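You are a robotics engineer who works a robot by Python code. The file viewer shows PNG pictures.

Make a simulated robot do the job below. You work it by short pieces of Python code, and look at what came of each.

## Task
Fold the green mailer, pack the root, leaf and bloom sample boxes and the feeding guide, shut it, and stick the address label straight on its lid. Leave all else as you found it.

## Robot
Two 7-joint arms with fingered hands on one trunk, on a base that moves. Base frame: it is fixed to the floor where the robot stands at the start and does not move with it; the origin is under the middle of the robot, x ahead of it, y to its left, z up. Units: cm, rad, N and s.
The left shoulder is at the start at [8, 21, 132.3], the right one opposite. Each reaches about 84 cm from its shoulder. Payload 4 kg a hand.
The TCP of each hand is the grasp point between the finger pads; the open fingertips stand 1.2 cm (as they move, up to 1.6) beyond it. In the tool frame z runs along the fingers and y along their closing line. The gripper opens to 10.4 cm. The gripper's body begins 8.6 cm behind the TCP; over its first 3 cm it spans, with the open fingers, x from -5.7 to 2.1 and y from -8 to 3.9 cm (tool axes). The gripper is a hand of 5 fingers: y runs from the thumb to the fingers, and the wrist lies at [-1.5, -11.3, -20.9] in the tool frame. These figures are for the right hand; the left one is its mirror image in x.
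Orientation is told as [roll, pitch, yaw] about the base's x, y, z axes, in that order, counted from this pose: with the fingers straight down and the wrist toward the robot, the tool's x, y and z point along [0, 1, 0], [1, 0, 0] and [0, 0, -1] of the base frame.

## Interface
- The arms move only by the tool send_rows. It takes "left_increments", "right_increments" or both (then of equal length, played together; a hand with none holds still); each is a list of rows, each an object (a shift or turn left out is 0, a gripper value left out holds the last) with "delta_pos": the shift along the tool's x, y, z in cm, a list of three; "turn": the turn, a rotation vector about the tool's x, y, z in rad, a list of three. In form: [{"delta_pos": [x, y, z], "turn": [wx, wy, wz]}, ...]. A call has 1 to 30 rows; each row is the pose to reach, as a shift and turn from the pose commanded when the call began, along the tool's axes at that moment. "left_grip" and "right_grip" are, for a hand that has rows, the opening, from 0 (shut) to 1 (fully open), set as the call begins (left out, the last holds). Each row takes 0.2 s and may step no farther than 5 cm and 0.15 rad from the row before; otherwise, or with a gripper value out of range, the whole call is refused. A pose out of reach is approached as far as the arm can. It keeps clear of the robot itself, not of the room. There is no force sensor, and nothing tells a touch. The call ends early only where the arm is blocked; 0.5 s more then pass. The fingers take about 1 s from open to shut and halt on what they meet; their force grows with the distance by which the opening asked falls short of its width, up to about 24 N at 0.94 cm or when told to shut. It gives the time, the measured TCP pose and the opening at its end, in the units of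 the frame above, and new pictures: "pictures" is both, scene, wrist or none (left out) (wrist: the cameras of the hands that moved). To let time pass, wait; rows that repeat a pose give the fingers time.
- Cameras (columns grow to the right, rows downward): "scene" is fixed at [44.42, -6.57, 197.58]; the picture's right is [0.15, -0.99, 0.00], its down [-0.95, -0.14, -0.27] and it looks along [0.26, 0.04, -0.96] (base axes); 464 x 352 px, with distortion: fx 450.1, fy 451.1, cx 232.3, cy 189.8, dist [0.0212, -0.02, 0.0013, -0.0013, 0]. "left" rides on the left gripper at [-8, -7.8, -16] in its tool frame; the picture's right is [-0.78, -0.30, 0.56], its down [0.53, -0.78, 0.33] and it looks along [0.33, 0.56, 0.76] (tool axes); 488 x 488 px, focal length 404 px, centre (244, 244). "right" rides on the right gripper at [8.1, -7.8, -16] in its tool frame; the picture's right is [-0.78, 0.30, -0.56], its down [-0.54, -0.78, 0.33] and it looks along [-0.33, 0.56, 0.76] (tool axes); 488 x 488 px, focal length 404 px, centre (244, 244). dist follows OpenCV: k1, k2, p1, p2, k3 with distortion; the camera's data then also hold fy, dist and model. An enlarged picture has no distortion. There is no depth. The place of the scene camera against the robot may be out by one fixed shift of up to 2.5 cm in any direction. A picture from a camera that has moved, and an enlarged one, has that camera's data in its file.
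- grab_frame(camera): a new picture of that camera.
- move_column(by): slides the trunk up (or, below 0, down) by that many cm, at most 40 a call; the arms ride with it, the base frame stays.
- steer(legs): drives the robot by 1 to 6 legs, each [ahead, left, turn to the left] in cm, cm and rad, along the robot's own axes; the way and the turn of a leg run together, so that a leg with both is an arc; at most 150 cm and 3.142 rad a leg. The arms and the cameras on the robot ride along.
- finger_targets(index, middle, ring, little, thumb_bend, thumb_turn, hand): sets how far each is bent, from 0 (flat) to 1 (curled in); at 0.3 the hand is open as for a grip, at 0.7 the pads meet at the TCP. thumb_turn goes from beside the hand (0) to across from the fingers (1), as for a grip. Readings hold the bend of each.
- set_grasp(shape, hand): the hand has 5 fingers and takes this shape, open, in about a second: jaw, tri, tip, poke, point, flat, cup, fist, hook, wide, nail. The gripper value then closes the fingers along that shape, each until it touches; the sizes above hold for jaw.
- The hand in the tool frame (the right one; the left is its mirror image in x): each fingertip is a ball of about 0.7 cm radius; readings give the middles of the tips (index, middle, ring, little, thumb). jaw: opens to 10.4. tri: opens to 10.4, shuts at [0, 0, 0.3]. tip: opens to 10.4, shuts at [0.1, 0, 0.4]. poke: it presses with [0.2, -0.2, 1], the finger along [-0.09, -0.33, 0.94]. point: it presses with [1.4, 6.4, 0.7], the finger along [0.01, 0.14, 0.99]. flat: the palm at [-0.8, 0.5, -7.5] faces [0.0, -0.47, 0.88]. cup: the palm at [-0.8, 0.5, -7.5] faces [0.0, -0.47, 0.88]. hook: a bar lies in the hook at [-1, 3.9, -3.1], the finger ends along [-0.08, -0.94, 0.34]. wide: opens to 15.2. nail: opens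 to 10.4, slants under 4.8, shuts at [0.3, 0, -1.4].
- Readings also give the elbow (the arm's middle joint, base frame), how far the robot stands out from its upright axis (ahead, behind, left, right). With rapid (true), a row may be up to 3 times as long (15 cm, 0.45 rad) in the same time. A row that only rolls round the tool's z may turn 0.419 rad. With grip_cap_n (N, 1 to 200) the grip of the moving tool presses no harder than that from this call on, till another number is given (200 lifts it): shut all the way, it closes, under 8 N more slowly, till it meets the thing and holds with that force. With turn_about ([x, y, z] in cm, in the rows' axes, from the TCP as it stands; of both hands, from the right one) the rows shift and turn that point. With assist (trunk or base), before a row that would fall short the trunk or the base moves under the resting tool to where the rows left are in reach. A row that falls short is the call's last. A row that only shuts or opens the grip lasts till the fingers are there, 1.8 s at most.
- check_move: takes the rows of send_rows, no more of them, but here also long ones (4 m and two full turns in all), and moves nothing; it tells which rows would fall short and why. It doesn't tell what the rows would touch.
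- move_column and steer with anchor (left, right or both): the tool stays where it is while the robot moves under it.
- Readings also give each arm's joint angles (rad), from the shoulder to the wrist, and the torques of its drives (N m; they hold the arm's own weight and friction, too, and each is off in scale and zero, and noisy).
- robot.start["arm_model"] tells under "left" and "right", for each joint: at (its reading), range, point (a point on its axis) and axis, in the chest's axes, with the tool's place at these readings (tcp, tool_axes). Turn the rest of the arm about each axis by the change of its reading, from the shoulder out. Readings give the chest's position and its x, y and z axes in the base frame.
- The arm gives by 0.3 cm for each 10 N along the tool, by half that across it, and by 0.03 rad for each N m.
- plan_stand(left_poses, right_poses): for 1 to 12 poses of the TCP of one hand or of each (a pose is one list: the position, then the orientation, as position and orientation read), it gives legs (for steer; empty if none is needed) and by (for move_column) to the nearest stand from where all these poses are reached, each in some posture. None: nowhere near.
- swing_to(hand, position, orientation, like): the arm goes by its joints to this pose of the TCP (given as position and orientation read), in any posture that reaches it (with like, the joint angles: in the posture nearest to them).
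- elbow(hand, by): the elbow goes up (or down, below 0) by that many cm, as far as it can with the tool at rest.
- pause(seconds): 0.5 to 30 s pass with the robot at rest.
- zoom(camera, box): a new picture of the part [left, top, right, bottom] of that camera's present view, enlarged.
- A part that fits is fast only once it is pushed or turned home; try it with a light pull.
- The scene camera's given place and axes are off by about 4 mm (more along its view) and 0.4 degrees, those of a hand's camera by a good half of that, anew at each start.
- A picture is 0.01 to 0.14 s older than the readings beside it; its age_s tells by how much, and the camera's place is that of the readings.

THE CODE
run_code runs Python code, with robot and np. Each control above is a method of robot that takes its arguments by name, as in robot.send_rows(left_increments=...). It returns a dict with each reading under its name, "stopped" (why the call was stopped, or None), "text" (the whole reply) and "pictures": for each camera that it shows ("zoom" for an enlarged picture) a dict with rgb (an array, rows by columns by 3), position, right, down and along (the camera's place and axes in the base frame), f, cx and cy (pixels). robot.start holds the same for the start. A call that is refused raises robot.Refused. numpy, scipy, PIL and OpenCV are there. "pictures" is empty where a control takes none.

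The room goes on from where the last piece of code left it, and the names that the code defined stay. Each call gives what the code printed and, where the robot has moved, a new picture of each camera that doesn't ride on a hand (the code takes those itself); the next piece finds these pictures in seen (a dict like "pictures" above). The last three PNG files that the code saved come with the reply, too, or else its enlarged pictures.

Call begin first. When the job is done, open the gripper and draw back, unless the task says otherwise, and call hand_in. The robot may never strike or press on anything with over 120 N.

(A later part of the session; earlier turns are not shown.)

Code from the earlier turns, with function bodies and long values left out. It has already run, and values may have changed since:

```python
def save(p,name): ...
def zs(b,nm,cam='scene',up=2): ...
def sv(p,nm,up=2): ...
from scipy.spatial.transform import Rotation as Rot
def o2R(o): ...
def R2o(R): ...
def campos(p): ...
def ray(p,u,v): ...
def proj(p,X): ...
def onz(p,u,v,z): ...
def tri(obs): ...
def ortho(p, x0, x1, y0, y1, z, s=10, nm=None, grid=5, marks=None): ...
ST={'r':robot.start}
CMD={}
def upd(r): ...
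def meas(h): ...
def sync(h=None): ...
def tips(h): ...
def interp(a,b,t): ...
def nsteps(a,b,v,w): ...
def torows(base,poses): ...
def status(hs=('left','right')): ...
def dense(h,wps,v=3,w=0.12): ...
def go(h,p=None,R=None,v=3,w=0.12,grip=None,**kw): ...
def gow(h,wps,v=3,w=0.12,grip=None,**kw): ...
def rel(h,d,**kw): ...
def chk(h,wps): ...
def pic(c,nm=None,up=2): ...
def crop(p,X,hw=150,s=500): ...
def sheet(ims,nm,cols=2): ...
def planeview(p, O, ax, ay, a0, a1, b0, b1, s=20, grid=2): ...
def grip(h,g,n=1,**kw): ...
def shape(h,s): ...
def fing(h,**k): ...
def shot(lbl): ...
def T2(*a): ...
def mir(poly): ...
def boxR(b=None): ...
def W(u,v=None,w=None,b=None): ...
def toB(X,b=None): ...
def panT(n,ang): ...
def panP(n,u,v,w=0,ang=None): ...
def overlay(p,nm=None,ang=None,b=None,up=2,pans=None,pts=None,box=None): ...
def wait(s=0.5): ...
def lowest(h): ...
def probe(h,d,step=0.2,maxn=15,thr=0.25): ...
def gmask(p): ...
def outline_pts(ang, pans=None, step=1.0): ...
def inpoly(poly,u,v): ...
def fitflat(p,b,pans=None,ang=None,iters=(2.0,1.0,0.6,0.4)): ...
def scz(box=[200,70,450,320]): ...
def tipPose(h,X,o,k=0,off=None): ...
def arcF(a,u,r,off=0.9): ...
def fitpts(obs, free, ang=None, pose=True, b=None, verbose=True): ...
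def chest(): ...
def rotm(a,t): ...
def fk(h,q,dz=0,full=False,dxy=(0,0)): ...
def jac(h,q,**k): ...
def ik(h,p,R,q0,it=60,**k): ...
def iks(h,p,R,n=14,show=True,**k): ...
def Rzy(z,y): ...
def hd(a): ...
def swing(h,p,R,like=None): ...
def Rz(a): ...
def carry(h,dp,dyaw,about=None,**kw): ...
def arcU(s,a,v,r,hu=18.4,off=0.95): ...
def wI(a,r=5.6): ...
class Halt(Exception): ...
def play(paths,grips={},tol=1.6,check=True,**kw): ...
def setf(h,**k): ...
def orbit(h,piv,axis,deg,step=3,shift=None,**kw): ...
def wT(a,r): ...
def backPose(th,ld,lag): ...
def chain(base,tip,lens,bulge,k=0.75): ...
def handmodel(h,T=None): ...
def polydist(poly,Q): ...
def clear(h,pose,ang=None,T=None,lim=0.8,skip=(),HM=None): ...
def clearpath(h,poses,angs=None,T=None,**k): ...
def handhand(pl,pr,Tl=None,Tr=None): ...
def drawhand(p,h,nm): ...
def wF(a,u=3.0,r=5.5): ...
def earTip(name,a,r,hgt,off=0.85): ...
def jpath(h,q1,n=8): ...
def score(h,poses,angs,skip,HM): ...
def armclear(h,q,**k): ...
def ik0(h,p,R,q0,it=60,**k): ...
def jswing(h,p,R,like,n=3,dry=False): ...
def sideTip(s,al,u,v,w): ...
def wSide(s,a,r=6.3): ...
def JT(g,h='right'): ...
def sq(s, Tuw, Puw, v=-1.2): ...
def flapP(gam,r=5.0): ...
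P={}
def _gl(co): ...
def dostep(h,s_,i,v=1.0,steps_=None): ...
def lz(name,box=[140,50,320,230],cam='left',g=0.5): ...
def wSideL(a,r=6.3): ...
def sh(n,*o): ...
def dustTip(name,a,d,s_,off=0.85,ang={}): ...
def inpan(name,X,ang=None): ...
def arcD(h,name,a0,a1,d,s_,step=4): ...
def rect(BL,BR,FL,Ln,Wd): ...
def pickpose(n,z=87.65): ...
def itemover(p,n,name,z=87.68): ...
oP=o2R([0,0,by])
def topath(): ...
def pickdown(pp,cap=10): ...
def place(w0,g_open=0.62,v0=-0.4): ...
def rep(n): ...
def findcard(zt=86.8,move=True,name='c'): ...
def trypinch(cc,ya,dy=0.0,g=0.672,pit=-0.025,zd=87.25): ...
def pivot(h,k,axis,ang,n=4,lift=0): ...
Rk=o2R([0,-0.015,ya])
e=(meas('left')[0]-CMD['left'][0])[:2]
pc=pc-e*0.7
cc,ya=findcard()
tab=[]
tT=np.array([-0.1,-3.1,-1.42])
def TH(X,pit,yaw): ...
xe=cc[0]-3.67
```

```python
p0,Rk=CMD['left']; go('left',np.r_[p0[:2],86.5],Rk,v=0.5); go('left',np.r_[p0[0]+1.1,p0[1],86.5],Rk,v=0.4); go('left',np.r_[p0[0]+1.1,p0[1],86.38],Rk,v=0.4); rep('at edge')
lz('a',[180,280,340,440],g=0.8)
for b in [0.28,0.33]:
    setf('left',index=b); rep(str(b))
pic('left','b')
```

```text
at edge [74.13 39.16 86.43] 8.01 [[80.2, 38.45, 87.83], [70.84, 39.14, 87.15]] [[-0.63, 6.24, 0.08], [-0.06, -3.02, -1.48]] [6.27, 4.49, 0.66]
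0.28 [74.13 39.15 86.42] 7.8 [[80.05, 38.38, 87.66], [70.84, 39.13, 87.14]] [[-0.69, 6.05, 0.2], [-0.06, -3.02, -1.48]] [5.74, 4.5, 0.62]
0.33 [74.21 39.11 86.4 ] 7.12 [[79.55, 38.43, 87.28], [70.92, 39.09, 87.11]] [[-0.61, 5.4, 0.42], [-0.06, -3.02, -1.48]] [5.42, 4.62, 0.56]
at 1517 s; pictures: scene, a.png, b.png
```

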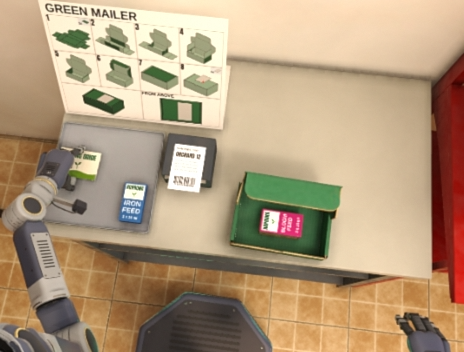

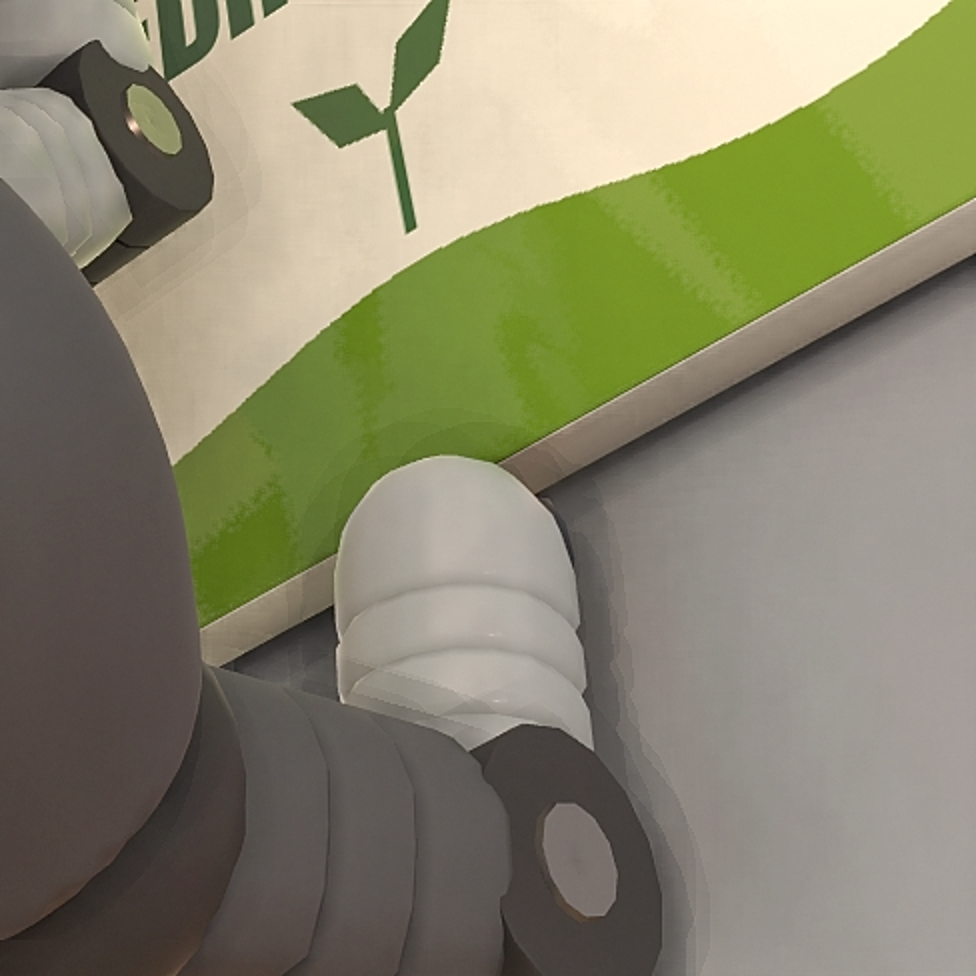

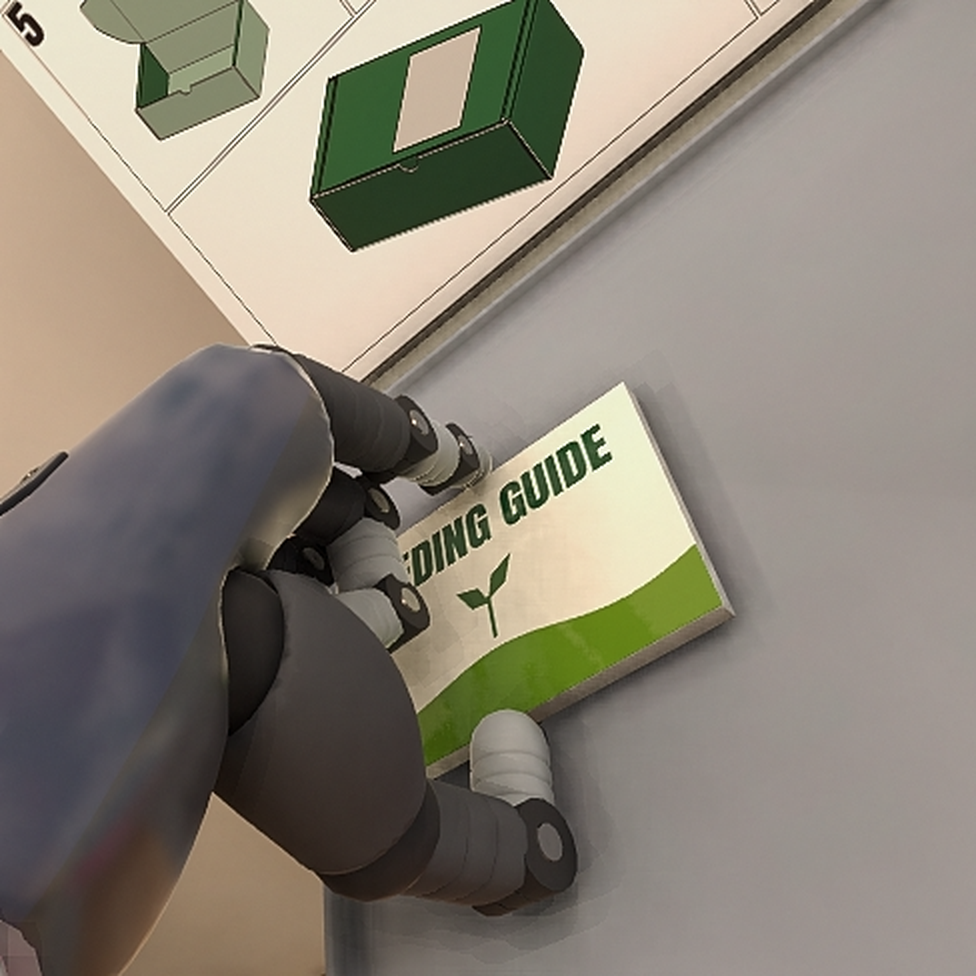

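```python
for b,n in [(0.38,'a'),(0.43,'b')]:
    setf('left',index=b); rep(str(b)); lz(n,[180,200,400,420],g=0.8)
```

```text
0.38 [74.22 39.12 86.4 ] 7.03 [[79.46, 38.4, 87.29], [70.93, 39.1, 87.11]] [[-0.65, 5.31, 0.39], [-0.06, -3.02, -1.48]] [5.96, 4.75, 0.36]
0.43 [74.21 39.13 86.42] 6.92 [[79.36, 38.47, 87.3], [70.92, 39.11, 87.13]] [[-0.59, 5.22, 0.39], [-0.06, -3.02, -1.48]] [5.75, 4.77, 0.46]
at 1525 s; pictures: scene, a.png, b.png
```

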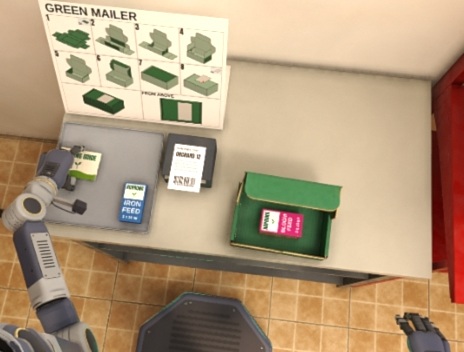

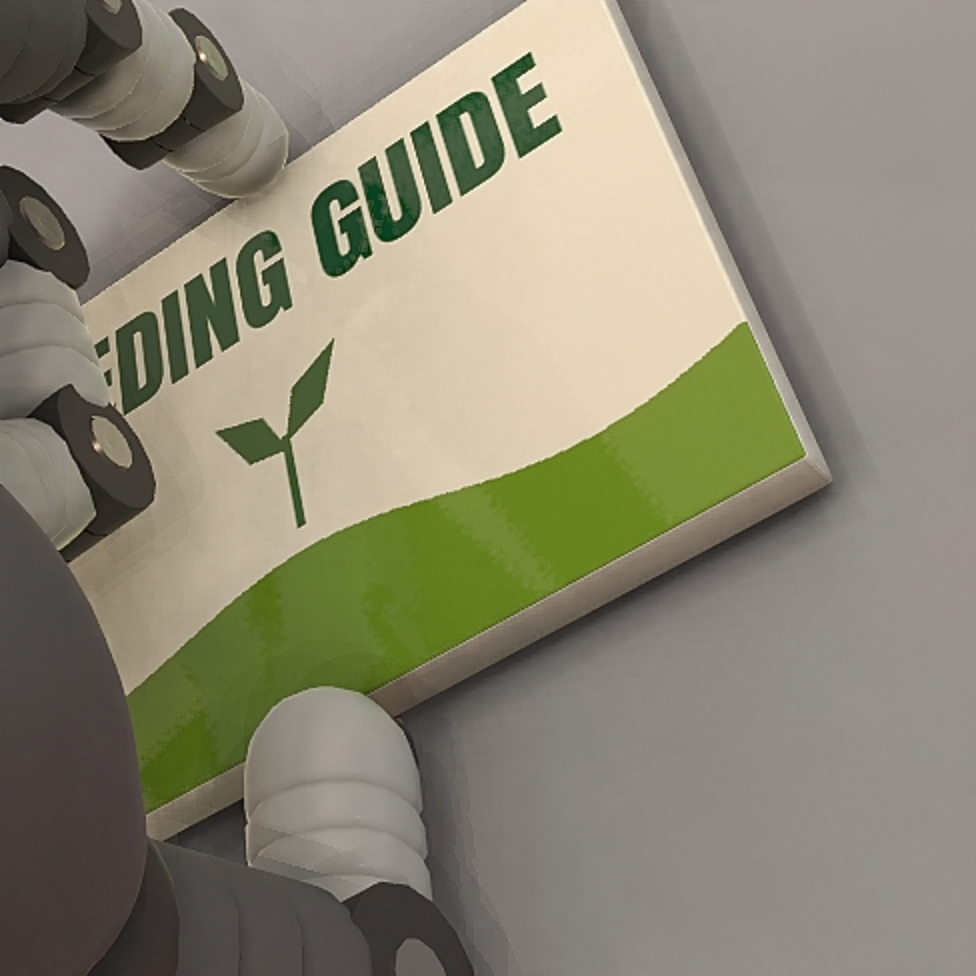

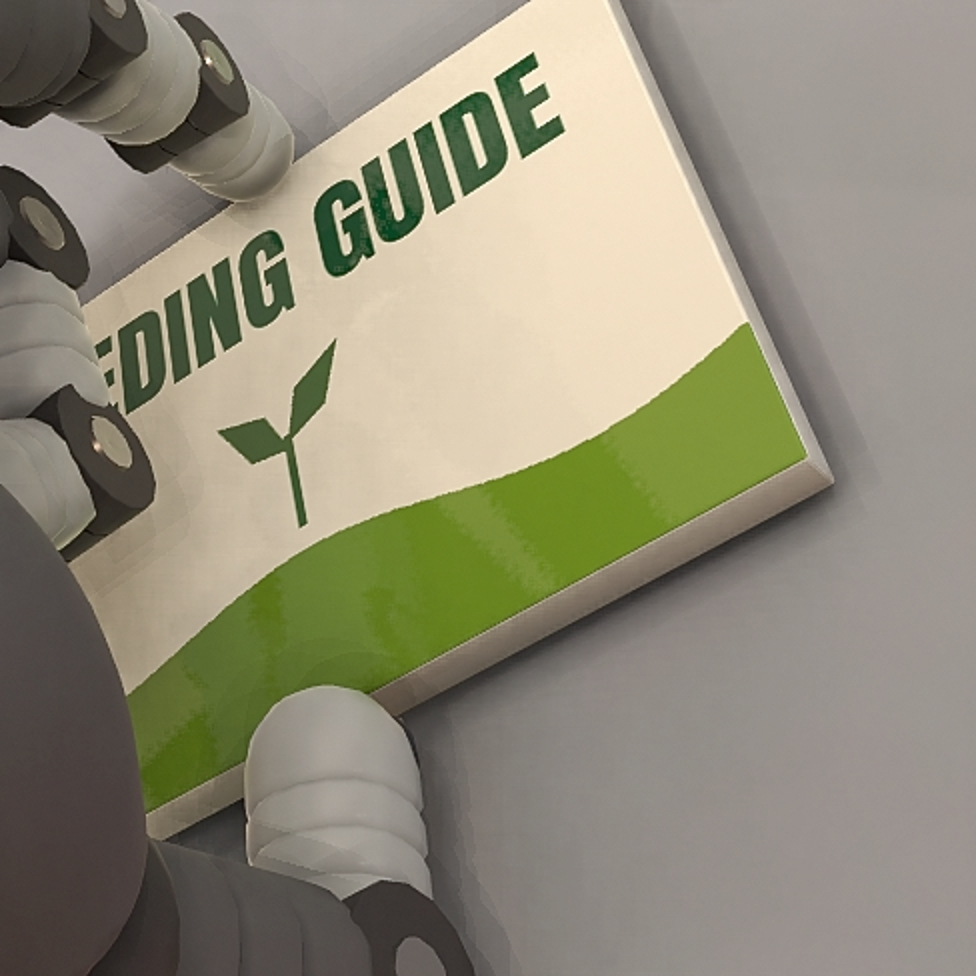

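```python
tI=np.array(ST['r']['left_fingertips'])[0]; p0,Rk=CMD['left']; XI=p0+Rk@tI; print(XI)
def IH(X,pit,yaw):
    R=o2R([0,pit,yaw]); return (np.array(X,float)-R@tI,R)
XI2=XI+[0,0,-0.2]
gow('left',[IH(XI+[0,0,-0.12],-0.225,ya),IH(XI2,-0.18,ya),IH(XI2,-0.1,ya)],v=0.4,w=0.03); rep('raised'); lz('a',[180,200,400,420],g=0.8)
```

```text
[79.24 38.45 87.27]
raised [74.08 39.21 87.02] 7.0 [[79.34, 38.46, 87.27], [70.95, 39.2, 88.15]] [[-0.71, 5.26, 0.3], [-0.03, -3.0, -1.45]] [6.17, 4.75, 0.08]
at 1528 s; pictures: scene, a.png
```

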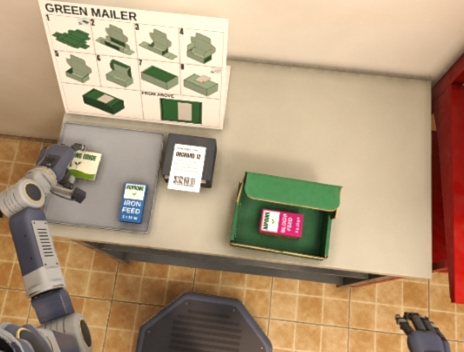

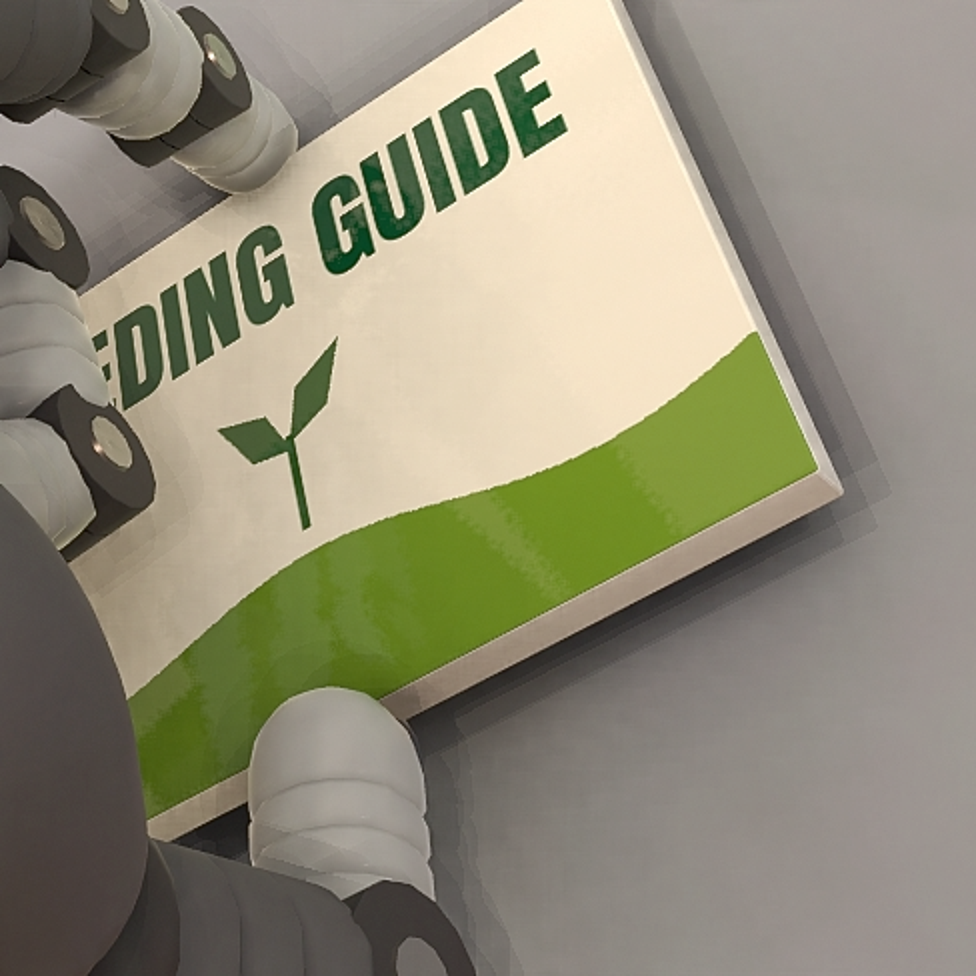

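```python
XI3=XI+[0,0,-0.17]
gow('left',[IH(XI3,-0.01,ya)],v=0.4,w=0.03); rep('raised2'); pic('left','a')
gow('left',[IH(XI3+[-0.3,-1.15,0.03],-0.01,ya-0.47)],v=0.4,w=0.04); rep('swung'); pic('left','b'); scz([30,115,230,245]); sv(P['zoom'],'z',2)
```

```text
raised2 [74.05 39.07 87.49] 7.0 [[79.27, 38.3, 87.17], [71.03, 39.08, 88.89]] [[-0.7, 5.22, 0.4], [-0.03, -3.0, -1.45]] [7.25, 4.6, 0.16]
swung [74.54 40.32 87.3 ] 7.02 [[78.8, 37.35, 86.96], [71.73, 41.63, 88.64]] [[-0.67, 5.15, 0.41], [-0.14, -3.08, -1.38]] [8.51, 4.56, 0.02]
at 1536 s; pictures: scene, a.png, b.png, z.png
```

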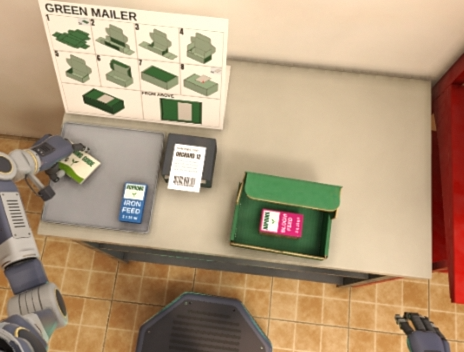

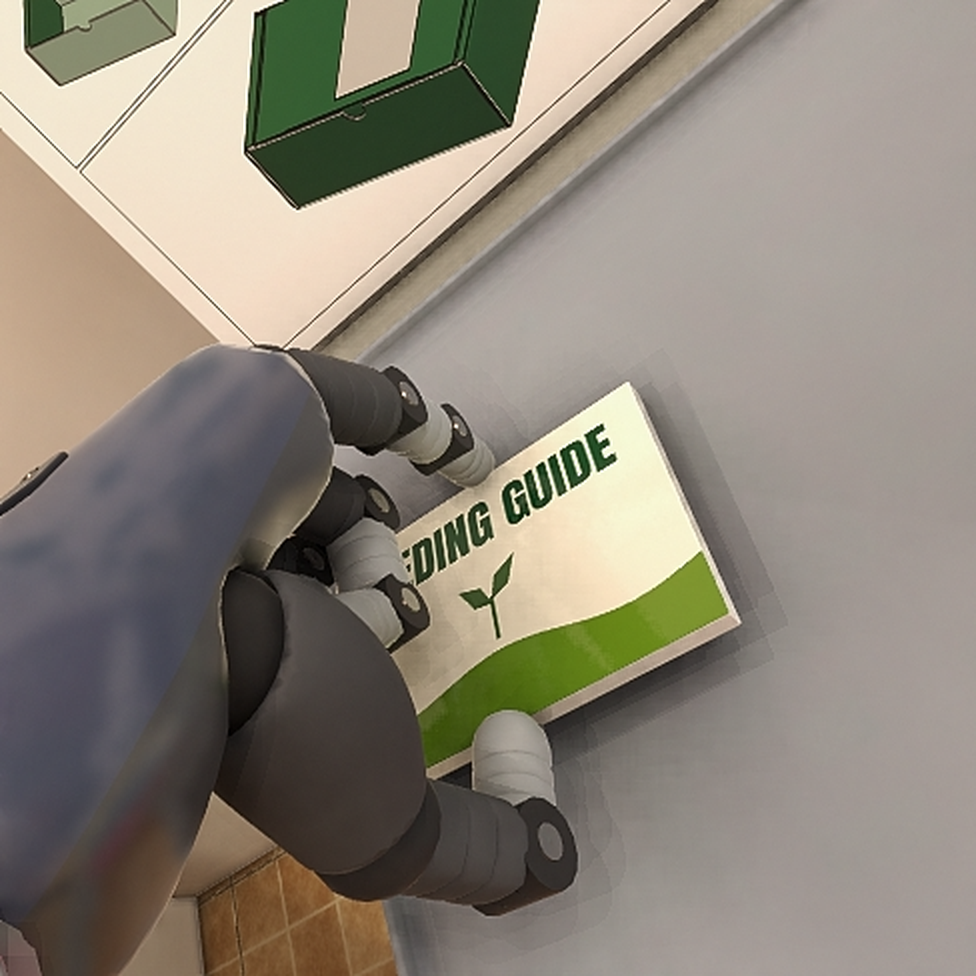

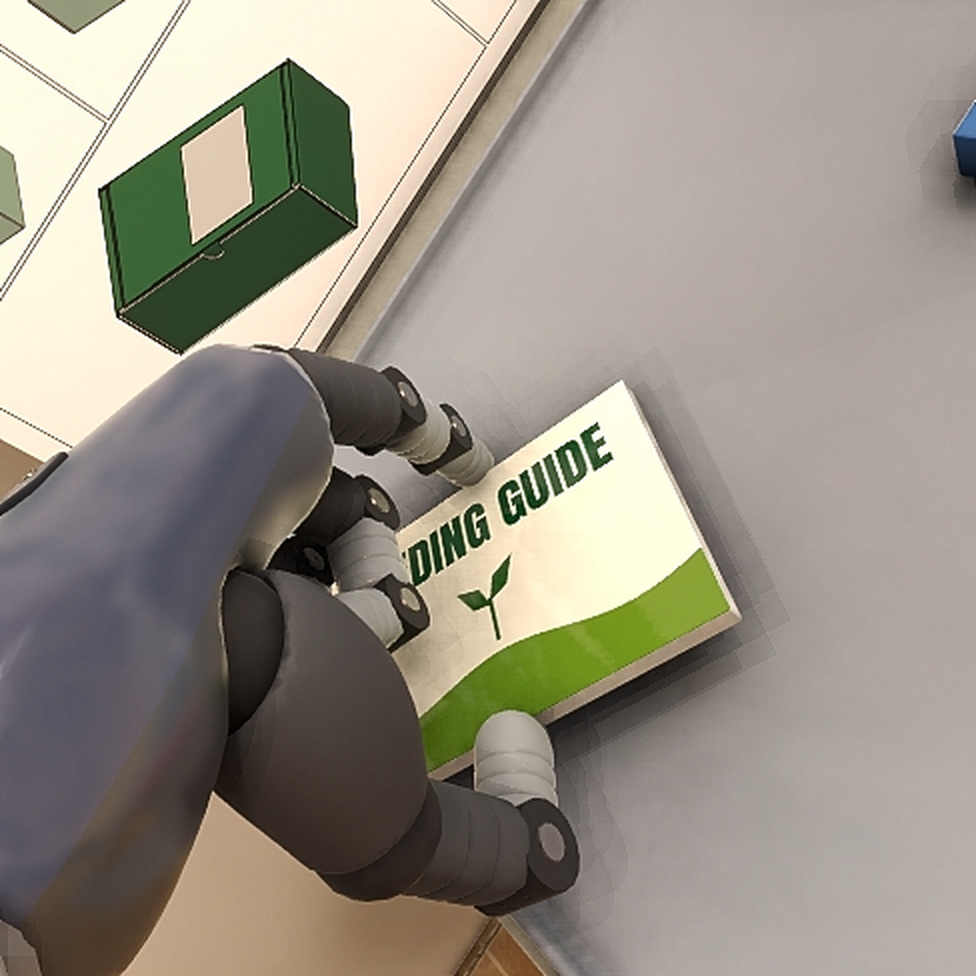

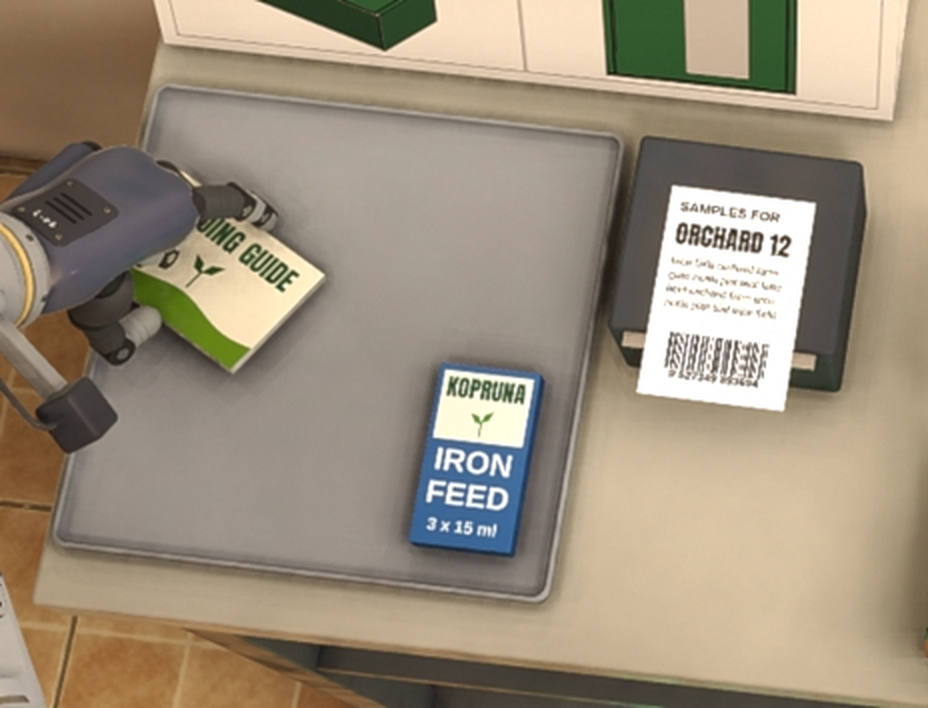

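```python
X4=XI3+[-0.3,-0.95,0.08]; yk=ya-0.47
gow('left',[IH(X4,-0.01,yk),IH(X4+[0,0,0.05],-0.06,yk)],v=0.3,w=0.02); rep('lowered')
setf('left',index=0.22); rep('opened'); pic('left','a')
d=np.array([np.cos(yk),np.sin(yk),0])
rel('left',-0.5*d+[0,0,0.15],v=0.3); rep('back'); pic('left','b')
```

```text
lowered [74.53 40.42 87.28] 6.99 [[78.85, 37.37, 87.26], [71.66, 41.75, 88.47]] [[-0.71, 5.23, 0.34], [-0.14, -3.08, -1.38]] [8.96, 5.36, 0.44]
opened [74.58 40.41 87.24] 7.84 [[79.7, 37.0, 87.44], [71.71, 41.74, 88.44]] [[-0.66, 6.12, 0.16], [-0.14, -3.08, -1.38]] [9.58, 5.61, 0.44]
back [74.08 40.82 87.3 ] 7.84 [[79.2, 37.41, 87.5], [71.21, 42.15, 88.5]] [[-0.66, 6.12, 0.16], [-0.14, -3.08, -1.38]] [9.29, 6.14, 0.31]
at 1544 s; pictures: scene, a.png, b.png
```

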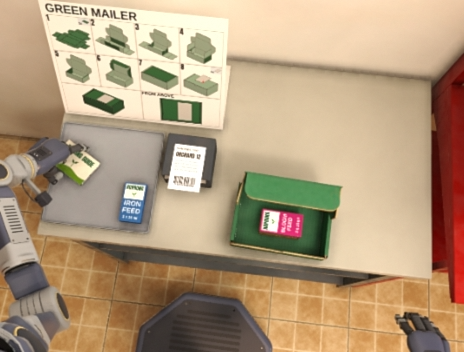

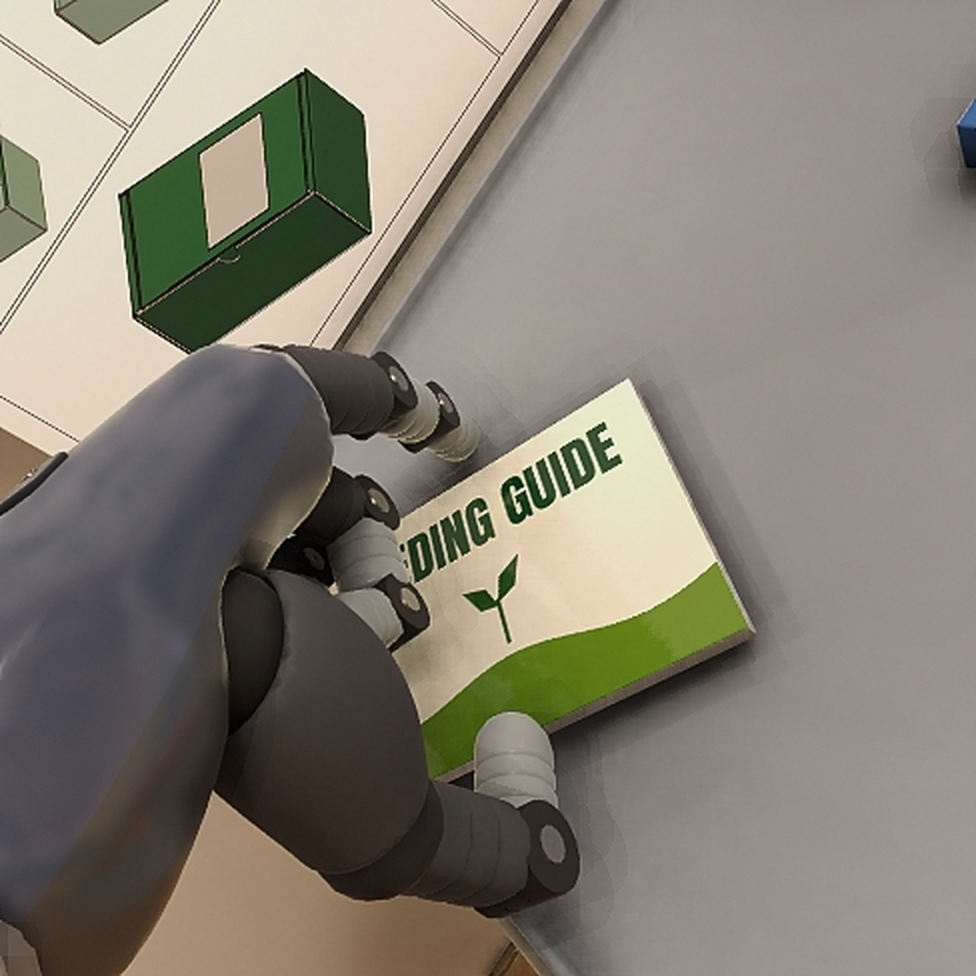

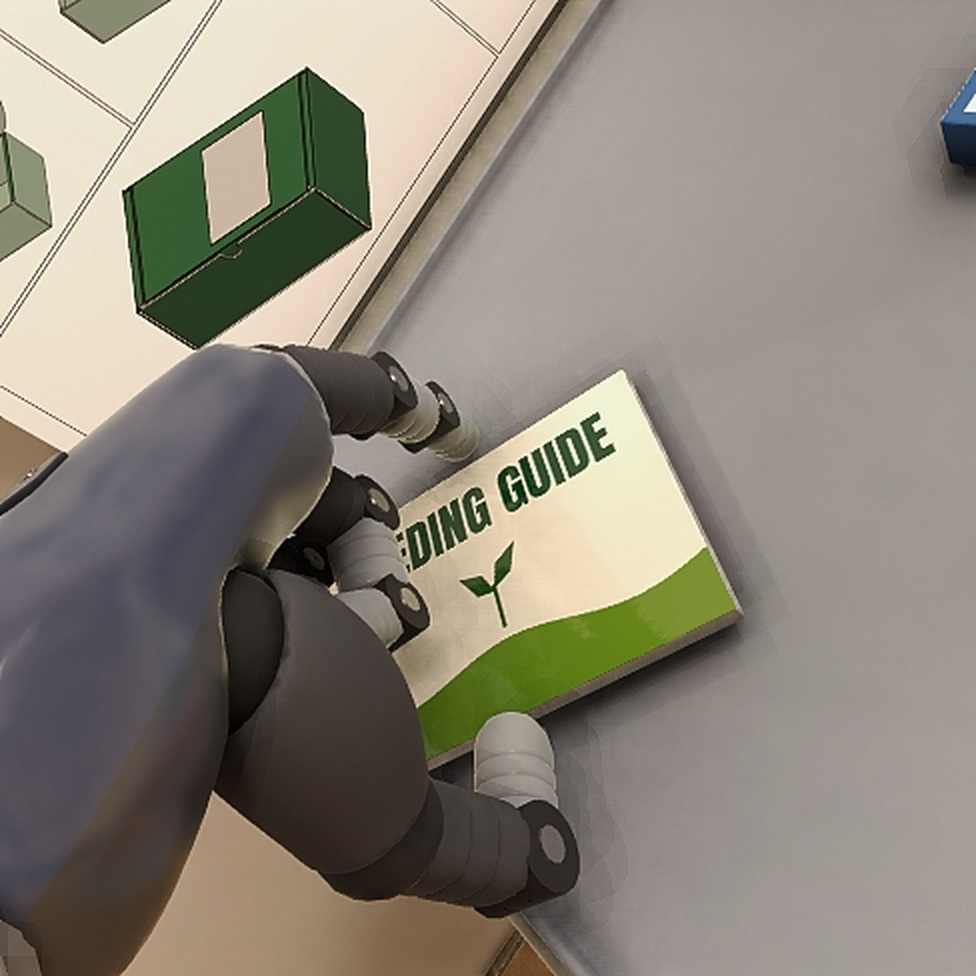

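```python
rel('left',[0,0,4],v=1); shape('left','tip'); grip('left',0.8)
gow('left',[(np.array([66,49.5,96.]),o2R([0,-0.05,0.0]))],v=2.5); wait(0.5)
cc,ya=findcard(zt=87.2,move=False); lz('a',[230,70,488,330],g=0.8)
```

```text
card [75.28 40.07] yaw -31.0 size [ 7.26 10.65]
at 1554 s; pictures: scene, c.png, a.png
```

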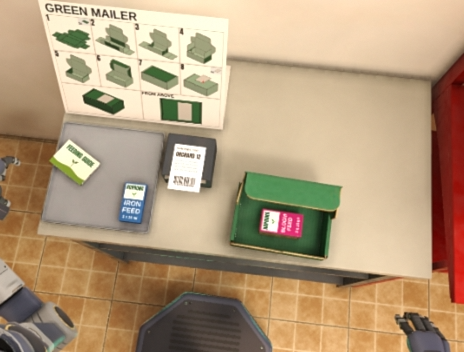

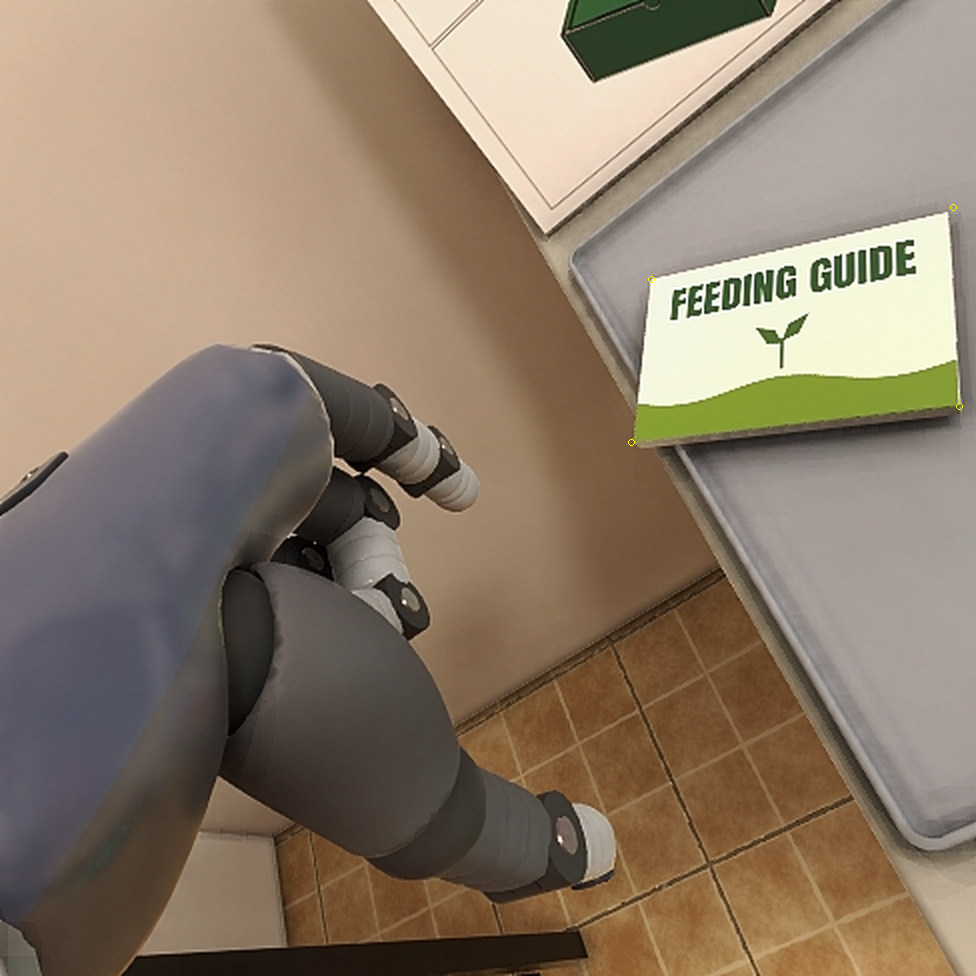

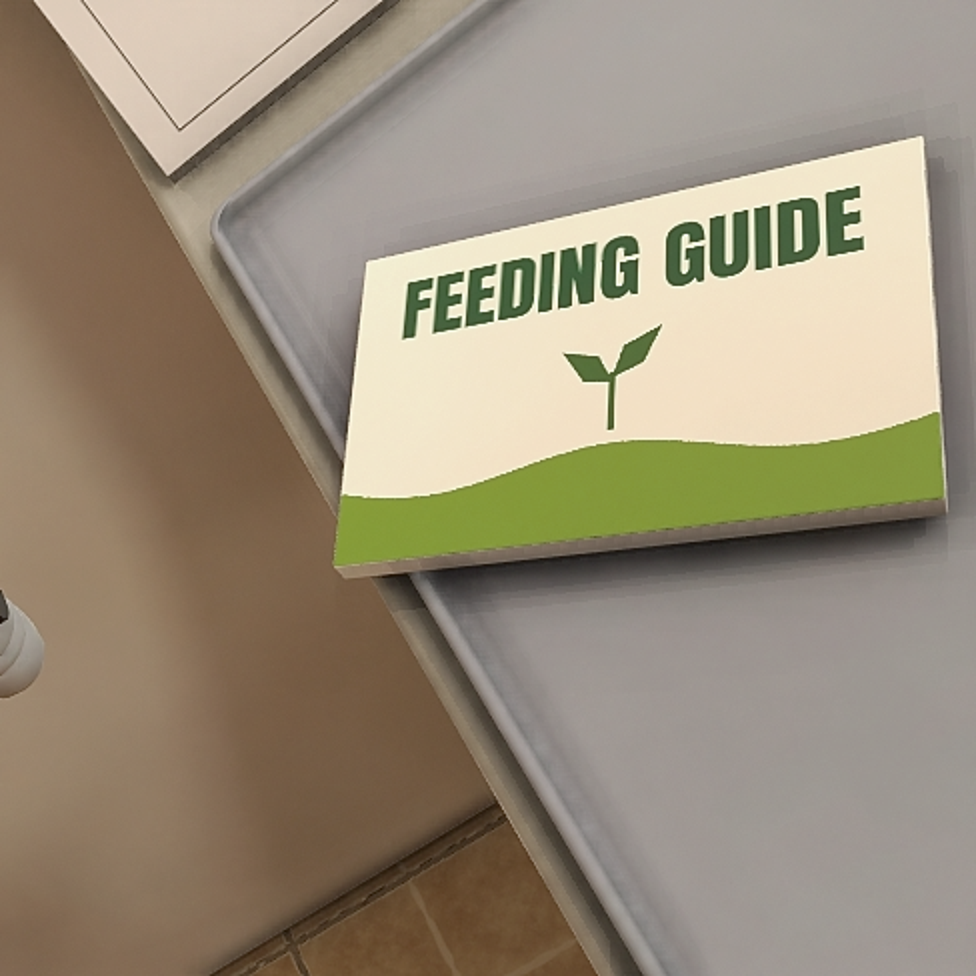

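```python
z_=lz('a',[230,70,488,330],g=0.8); s=z_['rgb'].shape[1]/976
px=np.array([[367,262],[923,136],[944,497],[333,567]])*s  # BL, BR, FR, FL
from scipy.optimize import least_squares
loc=np.array([[3.68,5.22,0],[3.68,-5.22,0],[-3.68,-5.22,0],[-3.68,5.22,0]])
def f(x): 
    X=Rot.from_euler('ZYX',x[3:]).apply(loc)+x[:3]; return np.r_[(proj(z_,X)-px).ravel(),(X[1,2]-86.8)*20]
r=least_squares(f,[75.3,40,87.2,-0.52,0,0.05]); print(r.x,np.round(r.fun,1)); Xg=Rot.from_euler('ZYX',r.x[3:]).apply(loc)+r.x[:3]; print(Xg)
cc=r.x[:2]; ya=r.x[3]
Rk=o2R([0,0.0,ya]); pc=cc+np.array([-np.sin(ya),np.cos(ya)])*0.2
gow('left',[(np.r_[pc+[-1,2],93],Rk),(np.r_[pc,89],Rk)],v=2,grip=0.82); wait(0.5)
e=(meas('left')[0]-CMD['left'][0])[:2]; pc=pc-e*0.7; print(e)
go('left',np.r_[pc,87.7],Rk,v=0.4); probe('left',[0,0,-1],step=0.12,maxn=4,thr=0.2); rep('down'); pic('left','b')
```

```text
[75.35 40.05 87.1  -0.52  0.04  0.04] [ 0.   0.3  0.3 -0.8  0.   0.3 -0.6  0.1 -0.5]
[[81.12 42.77 87.16]
 [75.96 33.7  86.78]
 [69.57 37.33 87.04]
 [74.73 46.4  87.43]]
[0.26 0.09]
-87.58 e -0.01 [-87.23 -92.3  -93.21 -93.83 -87.21] [-0.18 10.86  0.95  5.9   0.6   0.44 -0.04]
-87.46 e -0.08 [-87.18 -92.25 -93.16 -93.78 -87.16] [-0.56 10.28  0.89  4.87  0.52  0.53 -0.06]
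-87.34 e -0.13 [-87.11 -92.18 -93.09 -93.71 -87.09] [-0.73  9.32  0.73  4.43  0.37  0.49 -0.15]
down [75.32 40.22 87.47] 8.55 [[79.61, 37.73, 87.11], [70.85, 42.71, 87.09]] [[-0.04, 4.96, 0.37], [-0.05, -5.12, 0.37]] [9.32, 4.43, 0.49]
at 1562 s; pictures: scene, a.png, b.png
```

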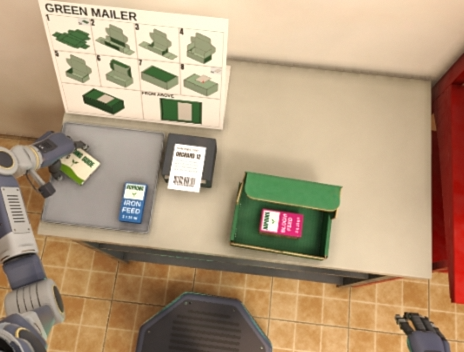

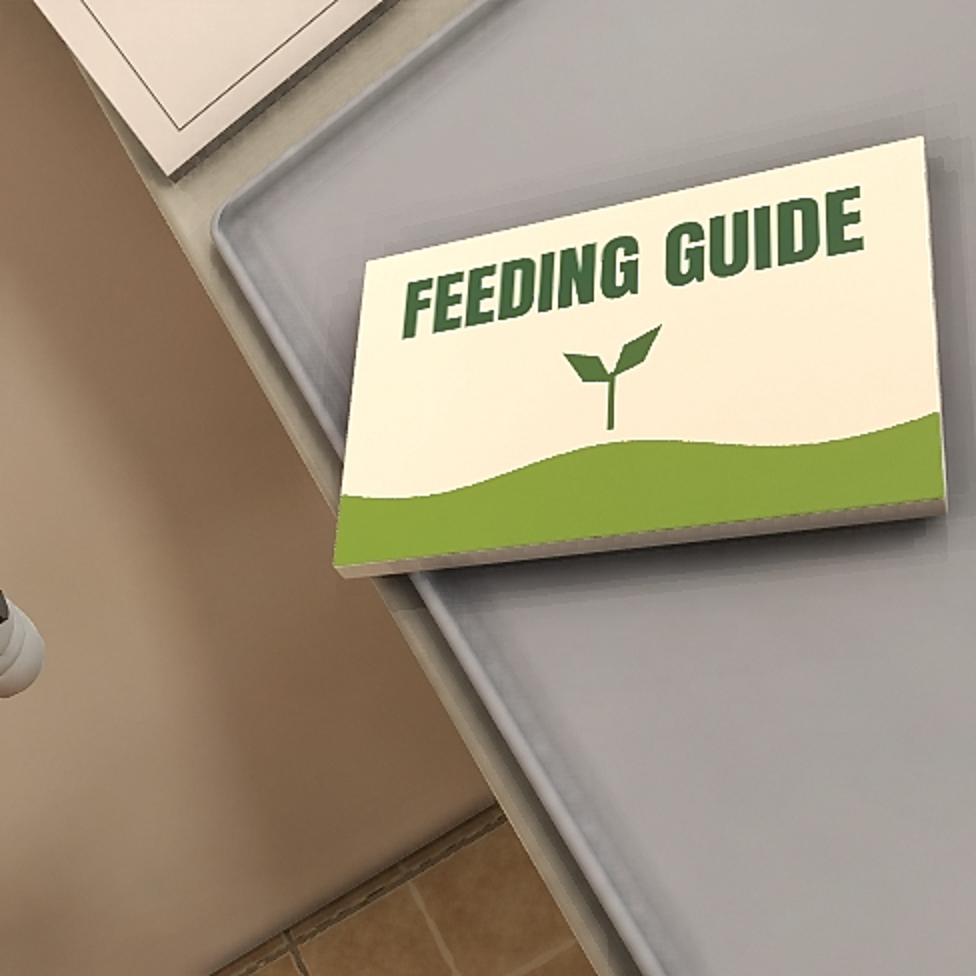

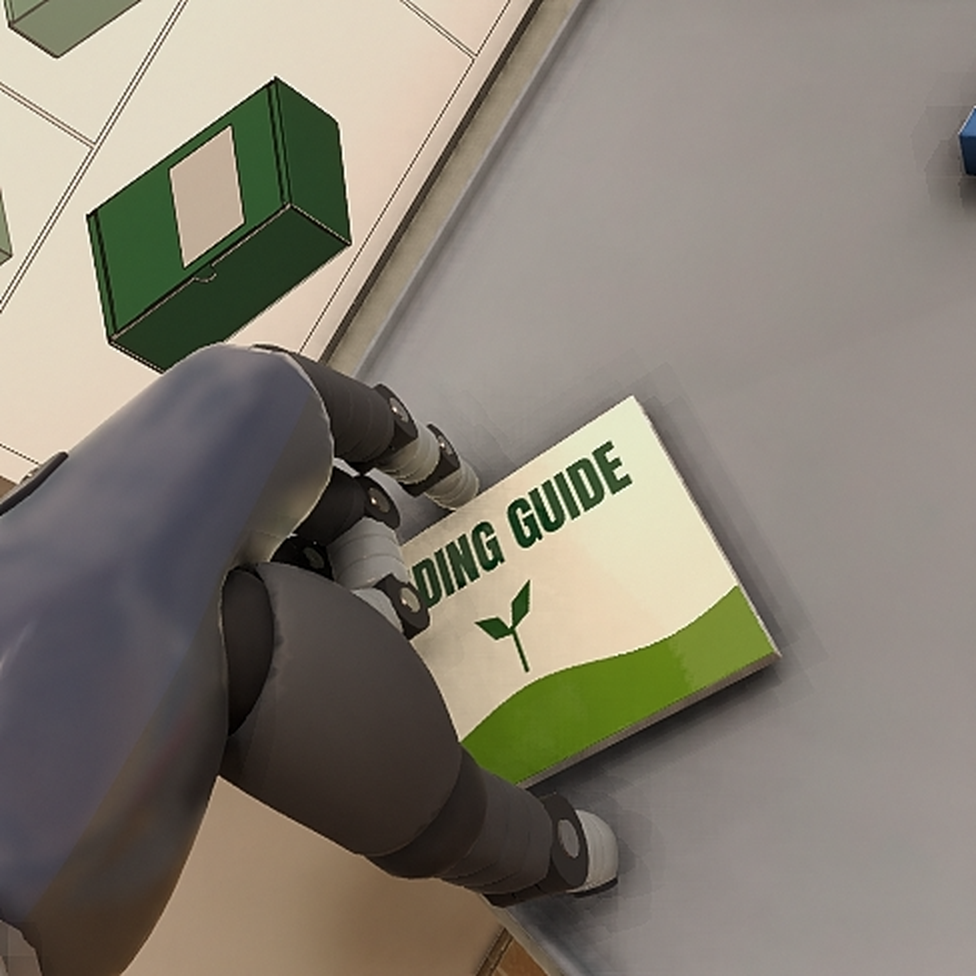

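```python
go('left',np.r_[CMD['left'][0][:2],87.42],None,v=0.3)
grip('left',0.55,grip_cap_n=5); wait(0.5); rep('closed')
rel('left',[0,0,1.1],v=0.5); rep('lift'); lz('a',[180,180,420,420],g=0.8)
wait(4); rep('4s'); lz('b',[180,180,420,420],g=0.8)
```

```text
closed [75.39 40.14 87.56] 6.78 [[78.9, 38.16, 87.14], [71.64, 42.4, 87.26]] [[0.02, 4.03, 0.43], [0.1, -4.38, 0.29]] [8.96, 4.68, 0.26]
lift [75.32 40.08 88.33] 6.73 [[78.83, 38.1, 87.9], [71.57, 42.34, 88.04]] [[0.02, 4.03, 0.43], [0.1, -4.38, 0.29]] [11.07, 6.02, 0.38]
4s [75.32 40.08 88.35] 6.73 [[78.83, 38.1, 87.92], [71.57, 42.34, 88.06]] [[0.02, 4.03, 0.43], [0.1, -4.38, 0.29]] [10.46, 5.8, 0.43]
at 1572 s; pictures: scene, a.png, b.png
```

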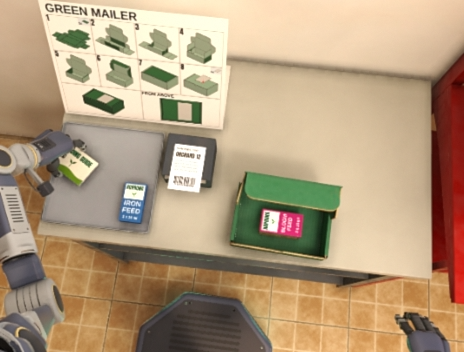

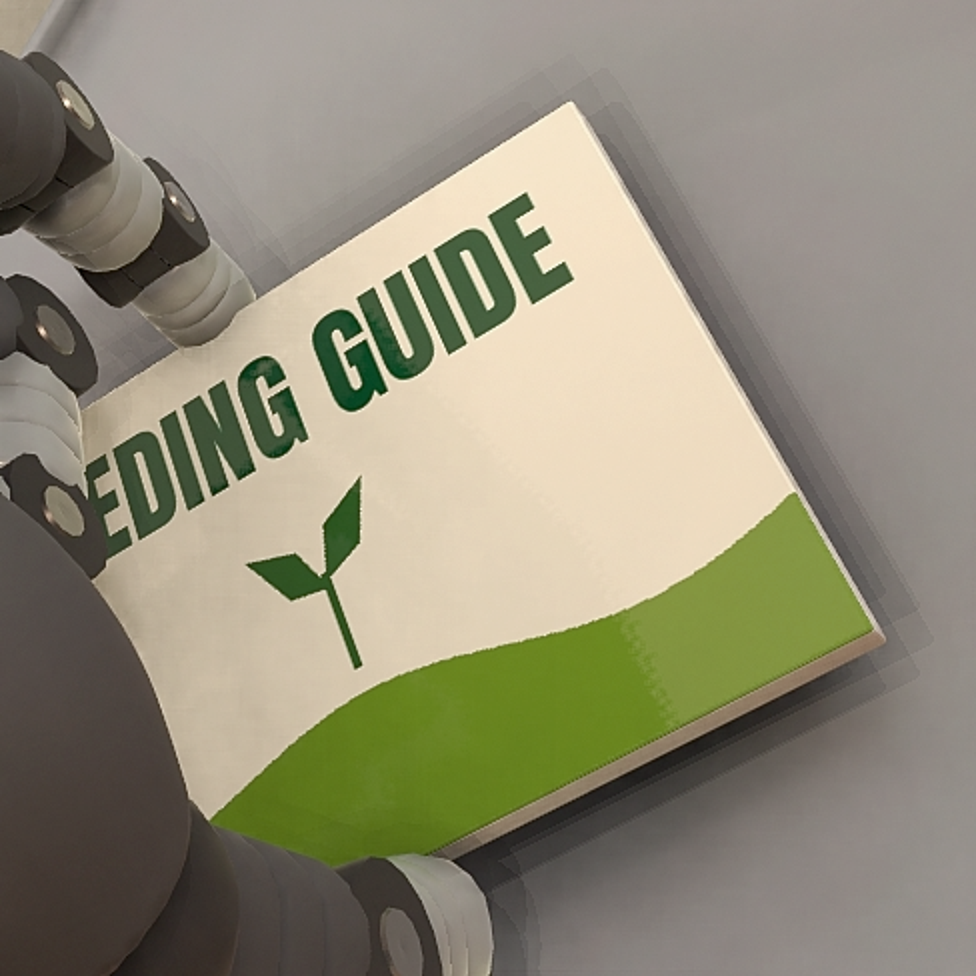

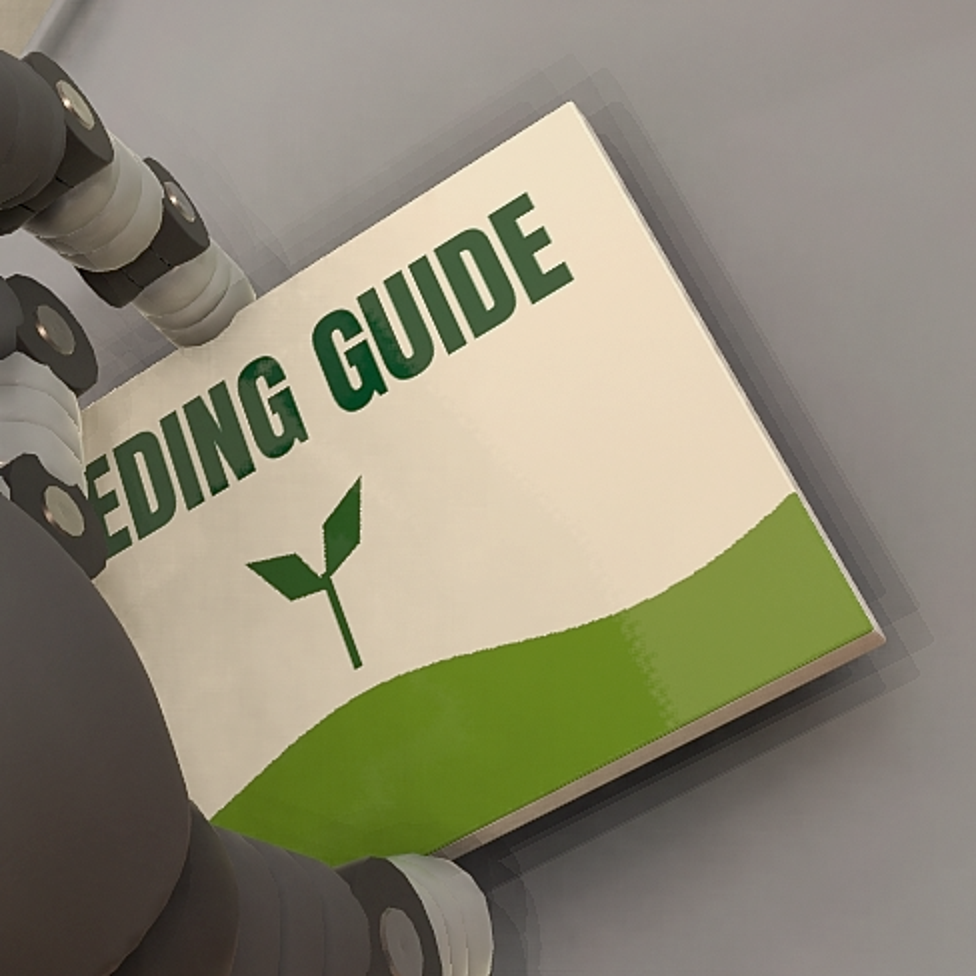

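```python
pth=[(np.array([72,37,91.]),CMD['left'][1]),(np.array([66,28,96.5]),o2R([0,0,-0.6])),(np.array([62,15,98.]),o2R([0,0,-0.7])),(np.array([60.5,0,98.]),o2R([0,0,-0.35])),(W(0.4,-7,11.5),oP)]
clearpath('left',dense('left',pth,1)[2:],lim=2.5)
print(chk('left',pth+[(W(0.4,-1.6,10.3),oP),(W(0.4,-0.4,5),oP)]))
pth2=[(W(0.4,-7,11.5),oP),(W(0.4,-1.6,10.3),oP),(W(0.4,-0.8,7.5),oP),(W(0.4,-0.4,5.0),oP)]
for p_ in pth2: clearpath('left',[p_],lim=2.0,skip=('table','base'))
```

```text
left clear: index3-tray -0.7@0, thumb3-tray -0.7@0, index2-tray 0.5@0, thumb2-tray 0.9@0, index1-dustL 1.6@47, index2-dustL 1.6@47, index3-dustL 2.0@47, middle1-tray 2.2@0, middle2-tray 2.2@0
every row is in reach
left fingertips at the last pose, as now bent (base frame): [[70.6, -14.5, 90.7], [66.3, -13.5, 96.8], [66.1, -11.9, 97.5], [66.0, -10.7, 98.0], [62.2, -14.3, 90.8]]
  left clear: ok
  left clear: palm-tuck 2.0@0
  left clear: thumb3-front 1.5@0, thumb2-front 1.7@0
  left clear: thumb2-front 1.1@0, thumb3-front 1.1@0, index1-lid 1.9@0, index2-lid 1.9@0
at 1574 s; pictures: scene
```

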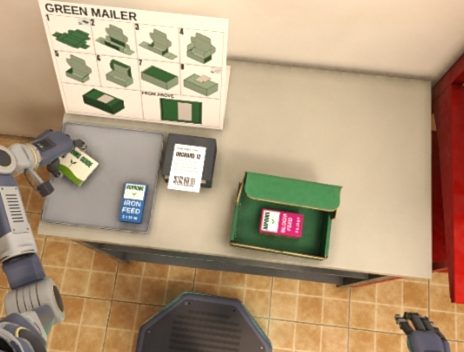

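```python
rel('left',[0,-0.5,1.5],v=0.5)
gow('left',pth,v=1.6,w=0.06); rep('front')
overlay(pic('left',''),'a')
```

```text
front [ 60.08 -14.22  97.67] 6.69 [[64.11, -14.29, 97.25], [55.72, -14.14, 97.36]] [[0.02, 4.03, 0.43], [-0.02, -4.36, 0.3]] [10.61, 4.75, 0.15]
at 1587 s; pictures: scene, a.png
```

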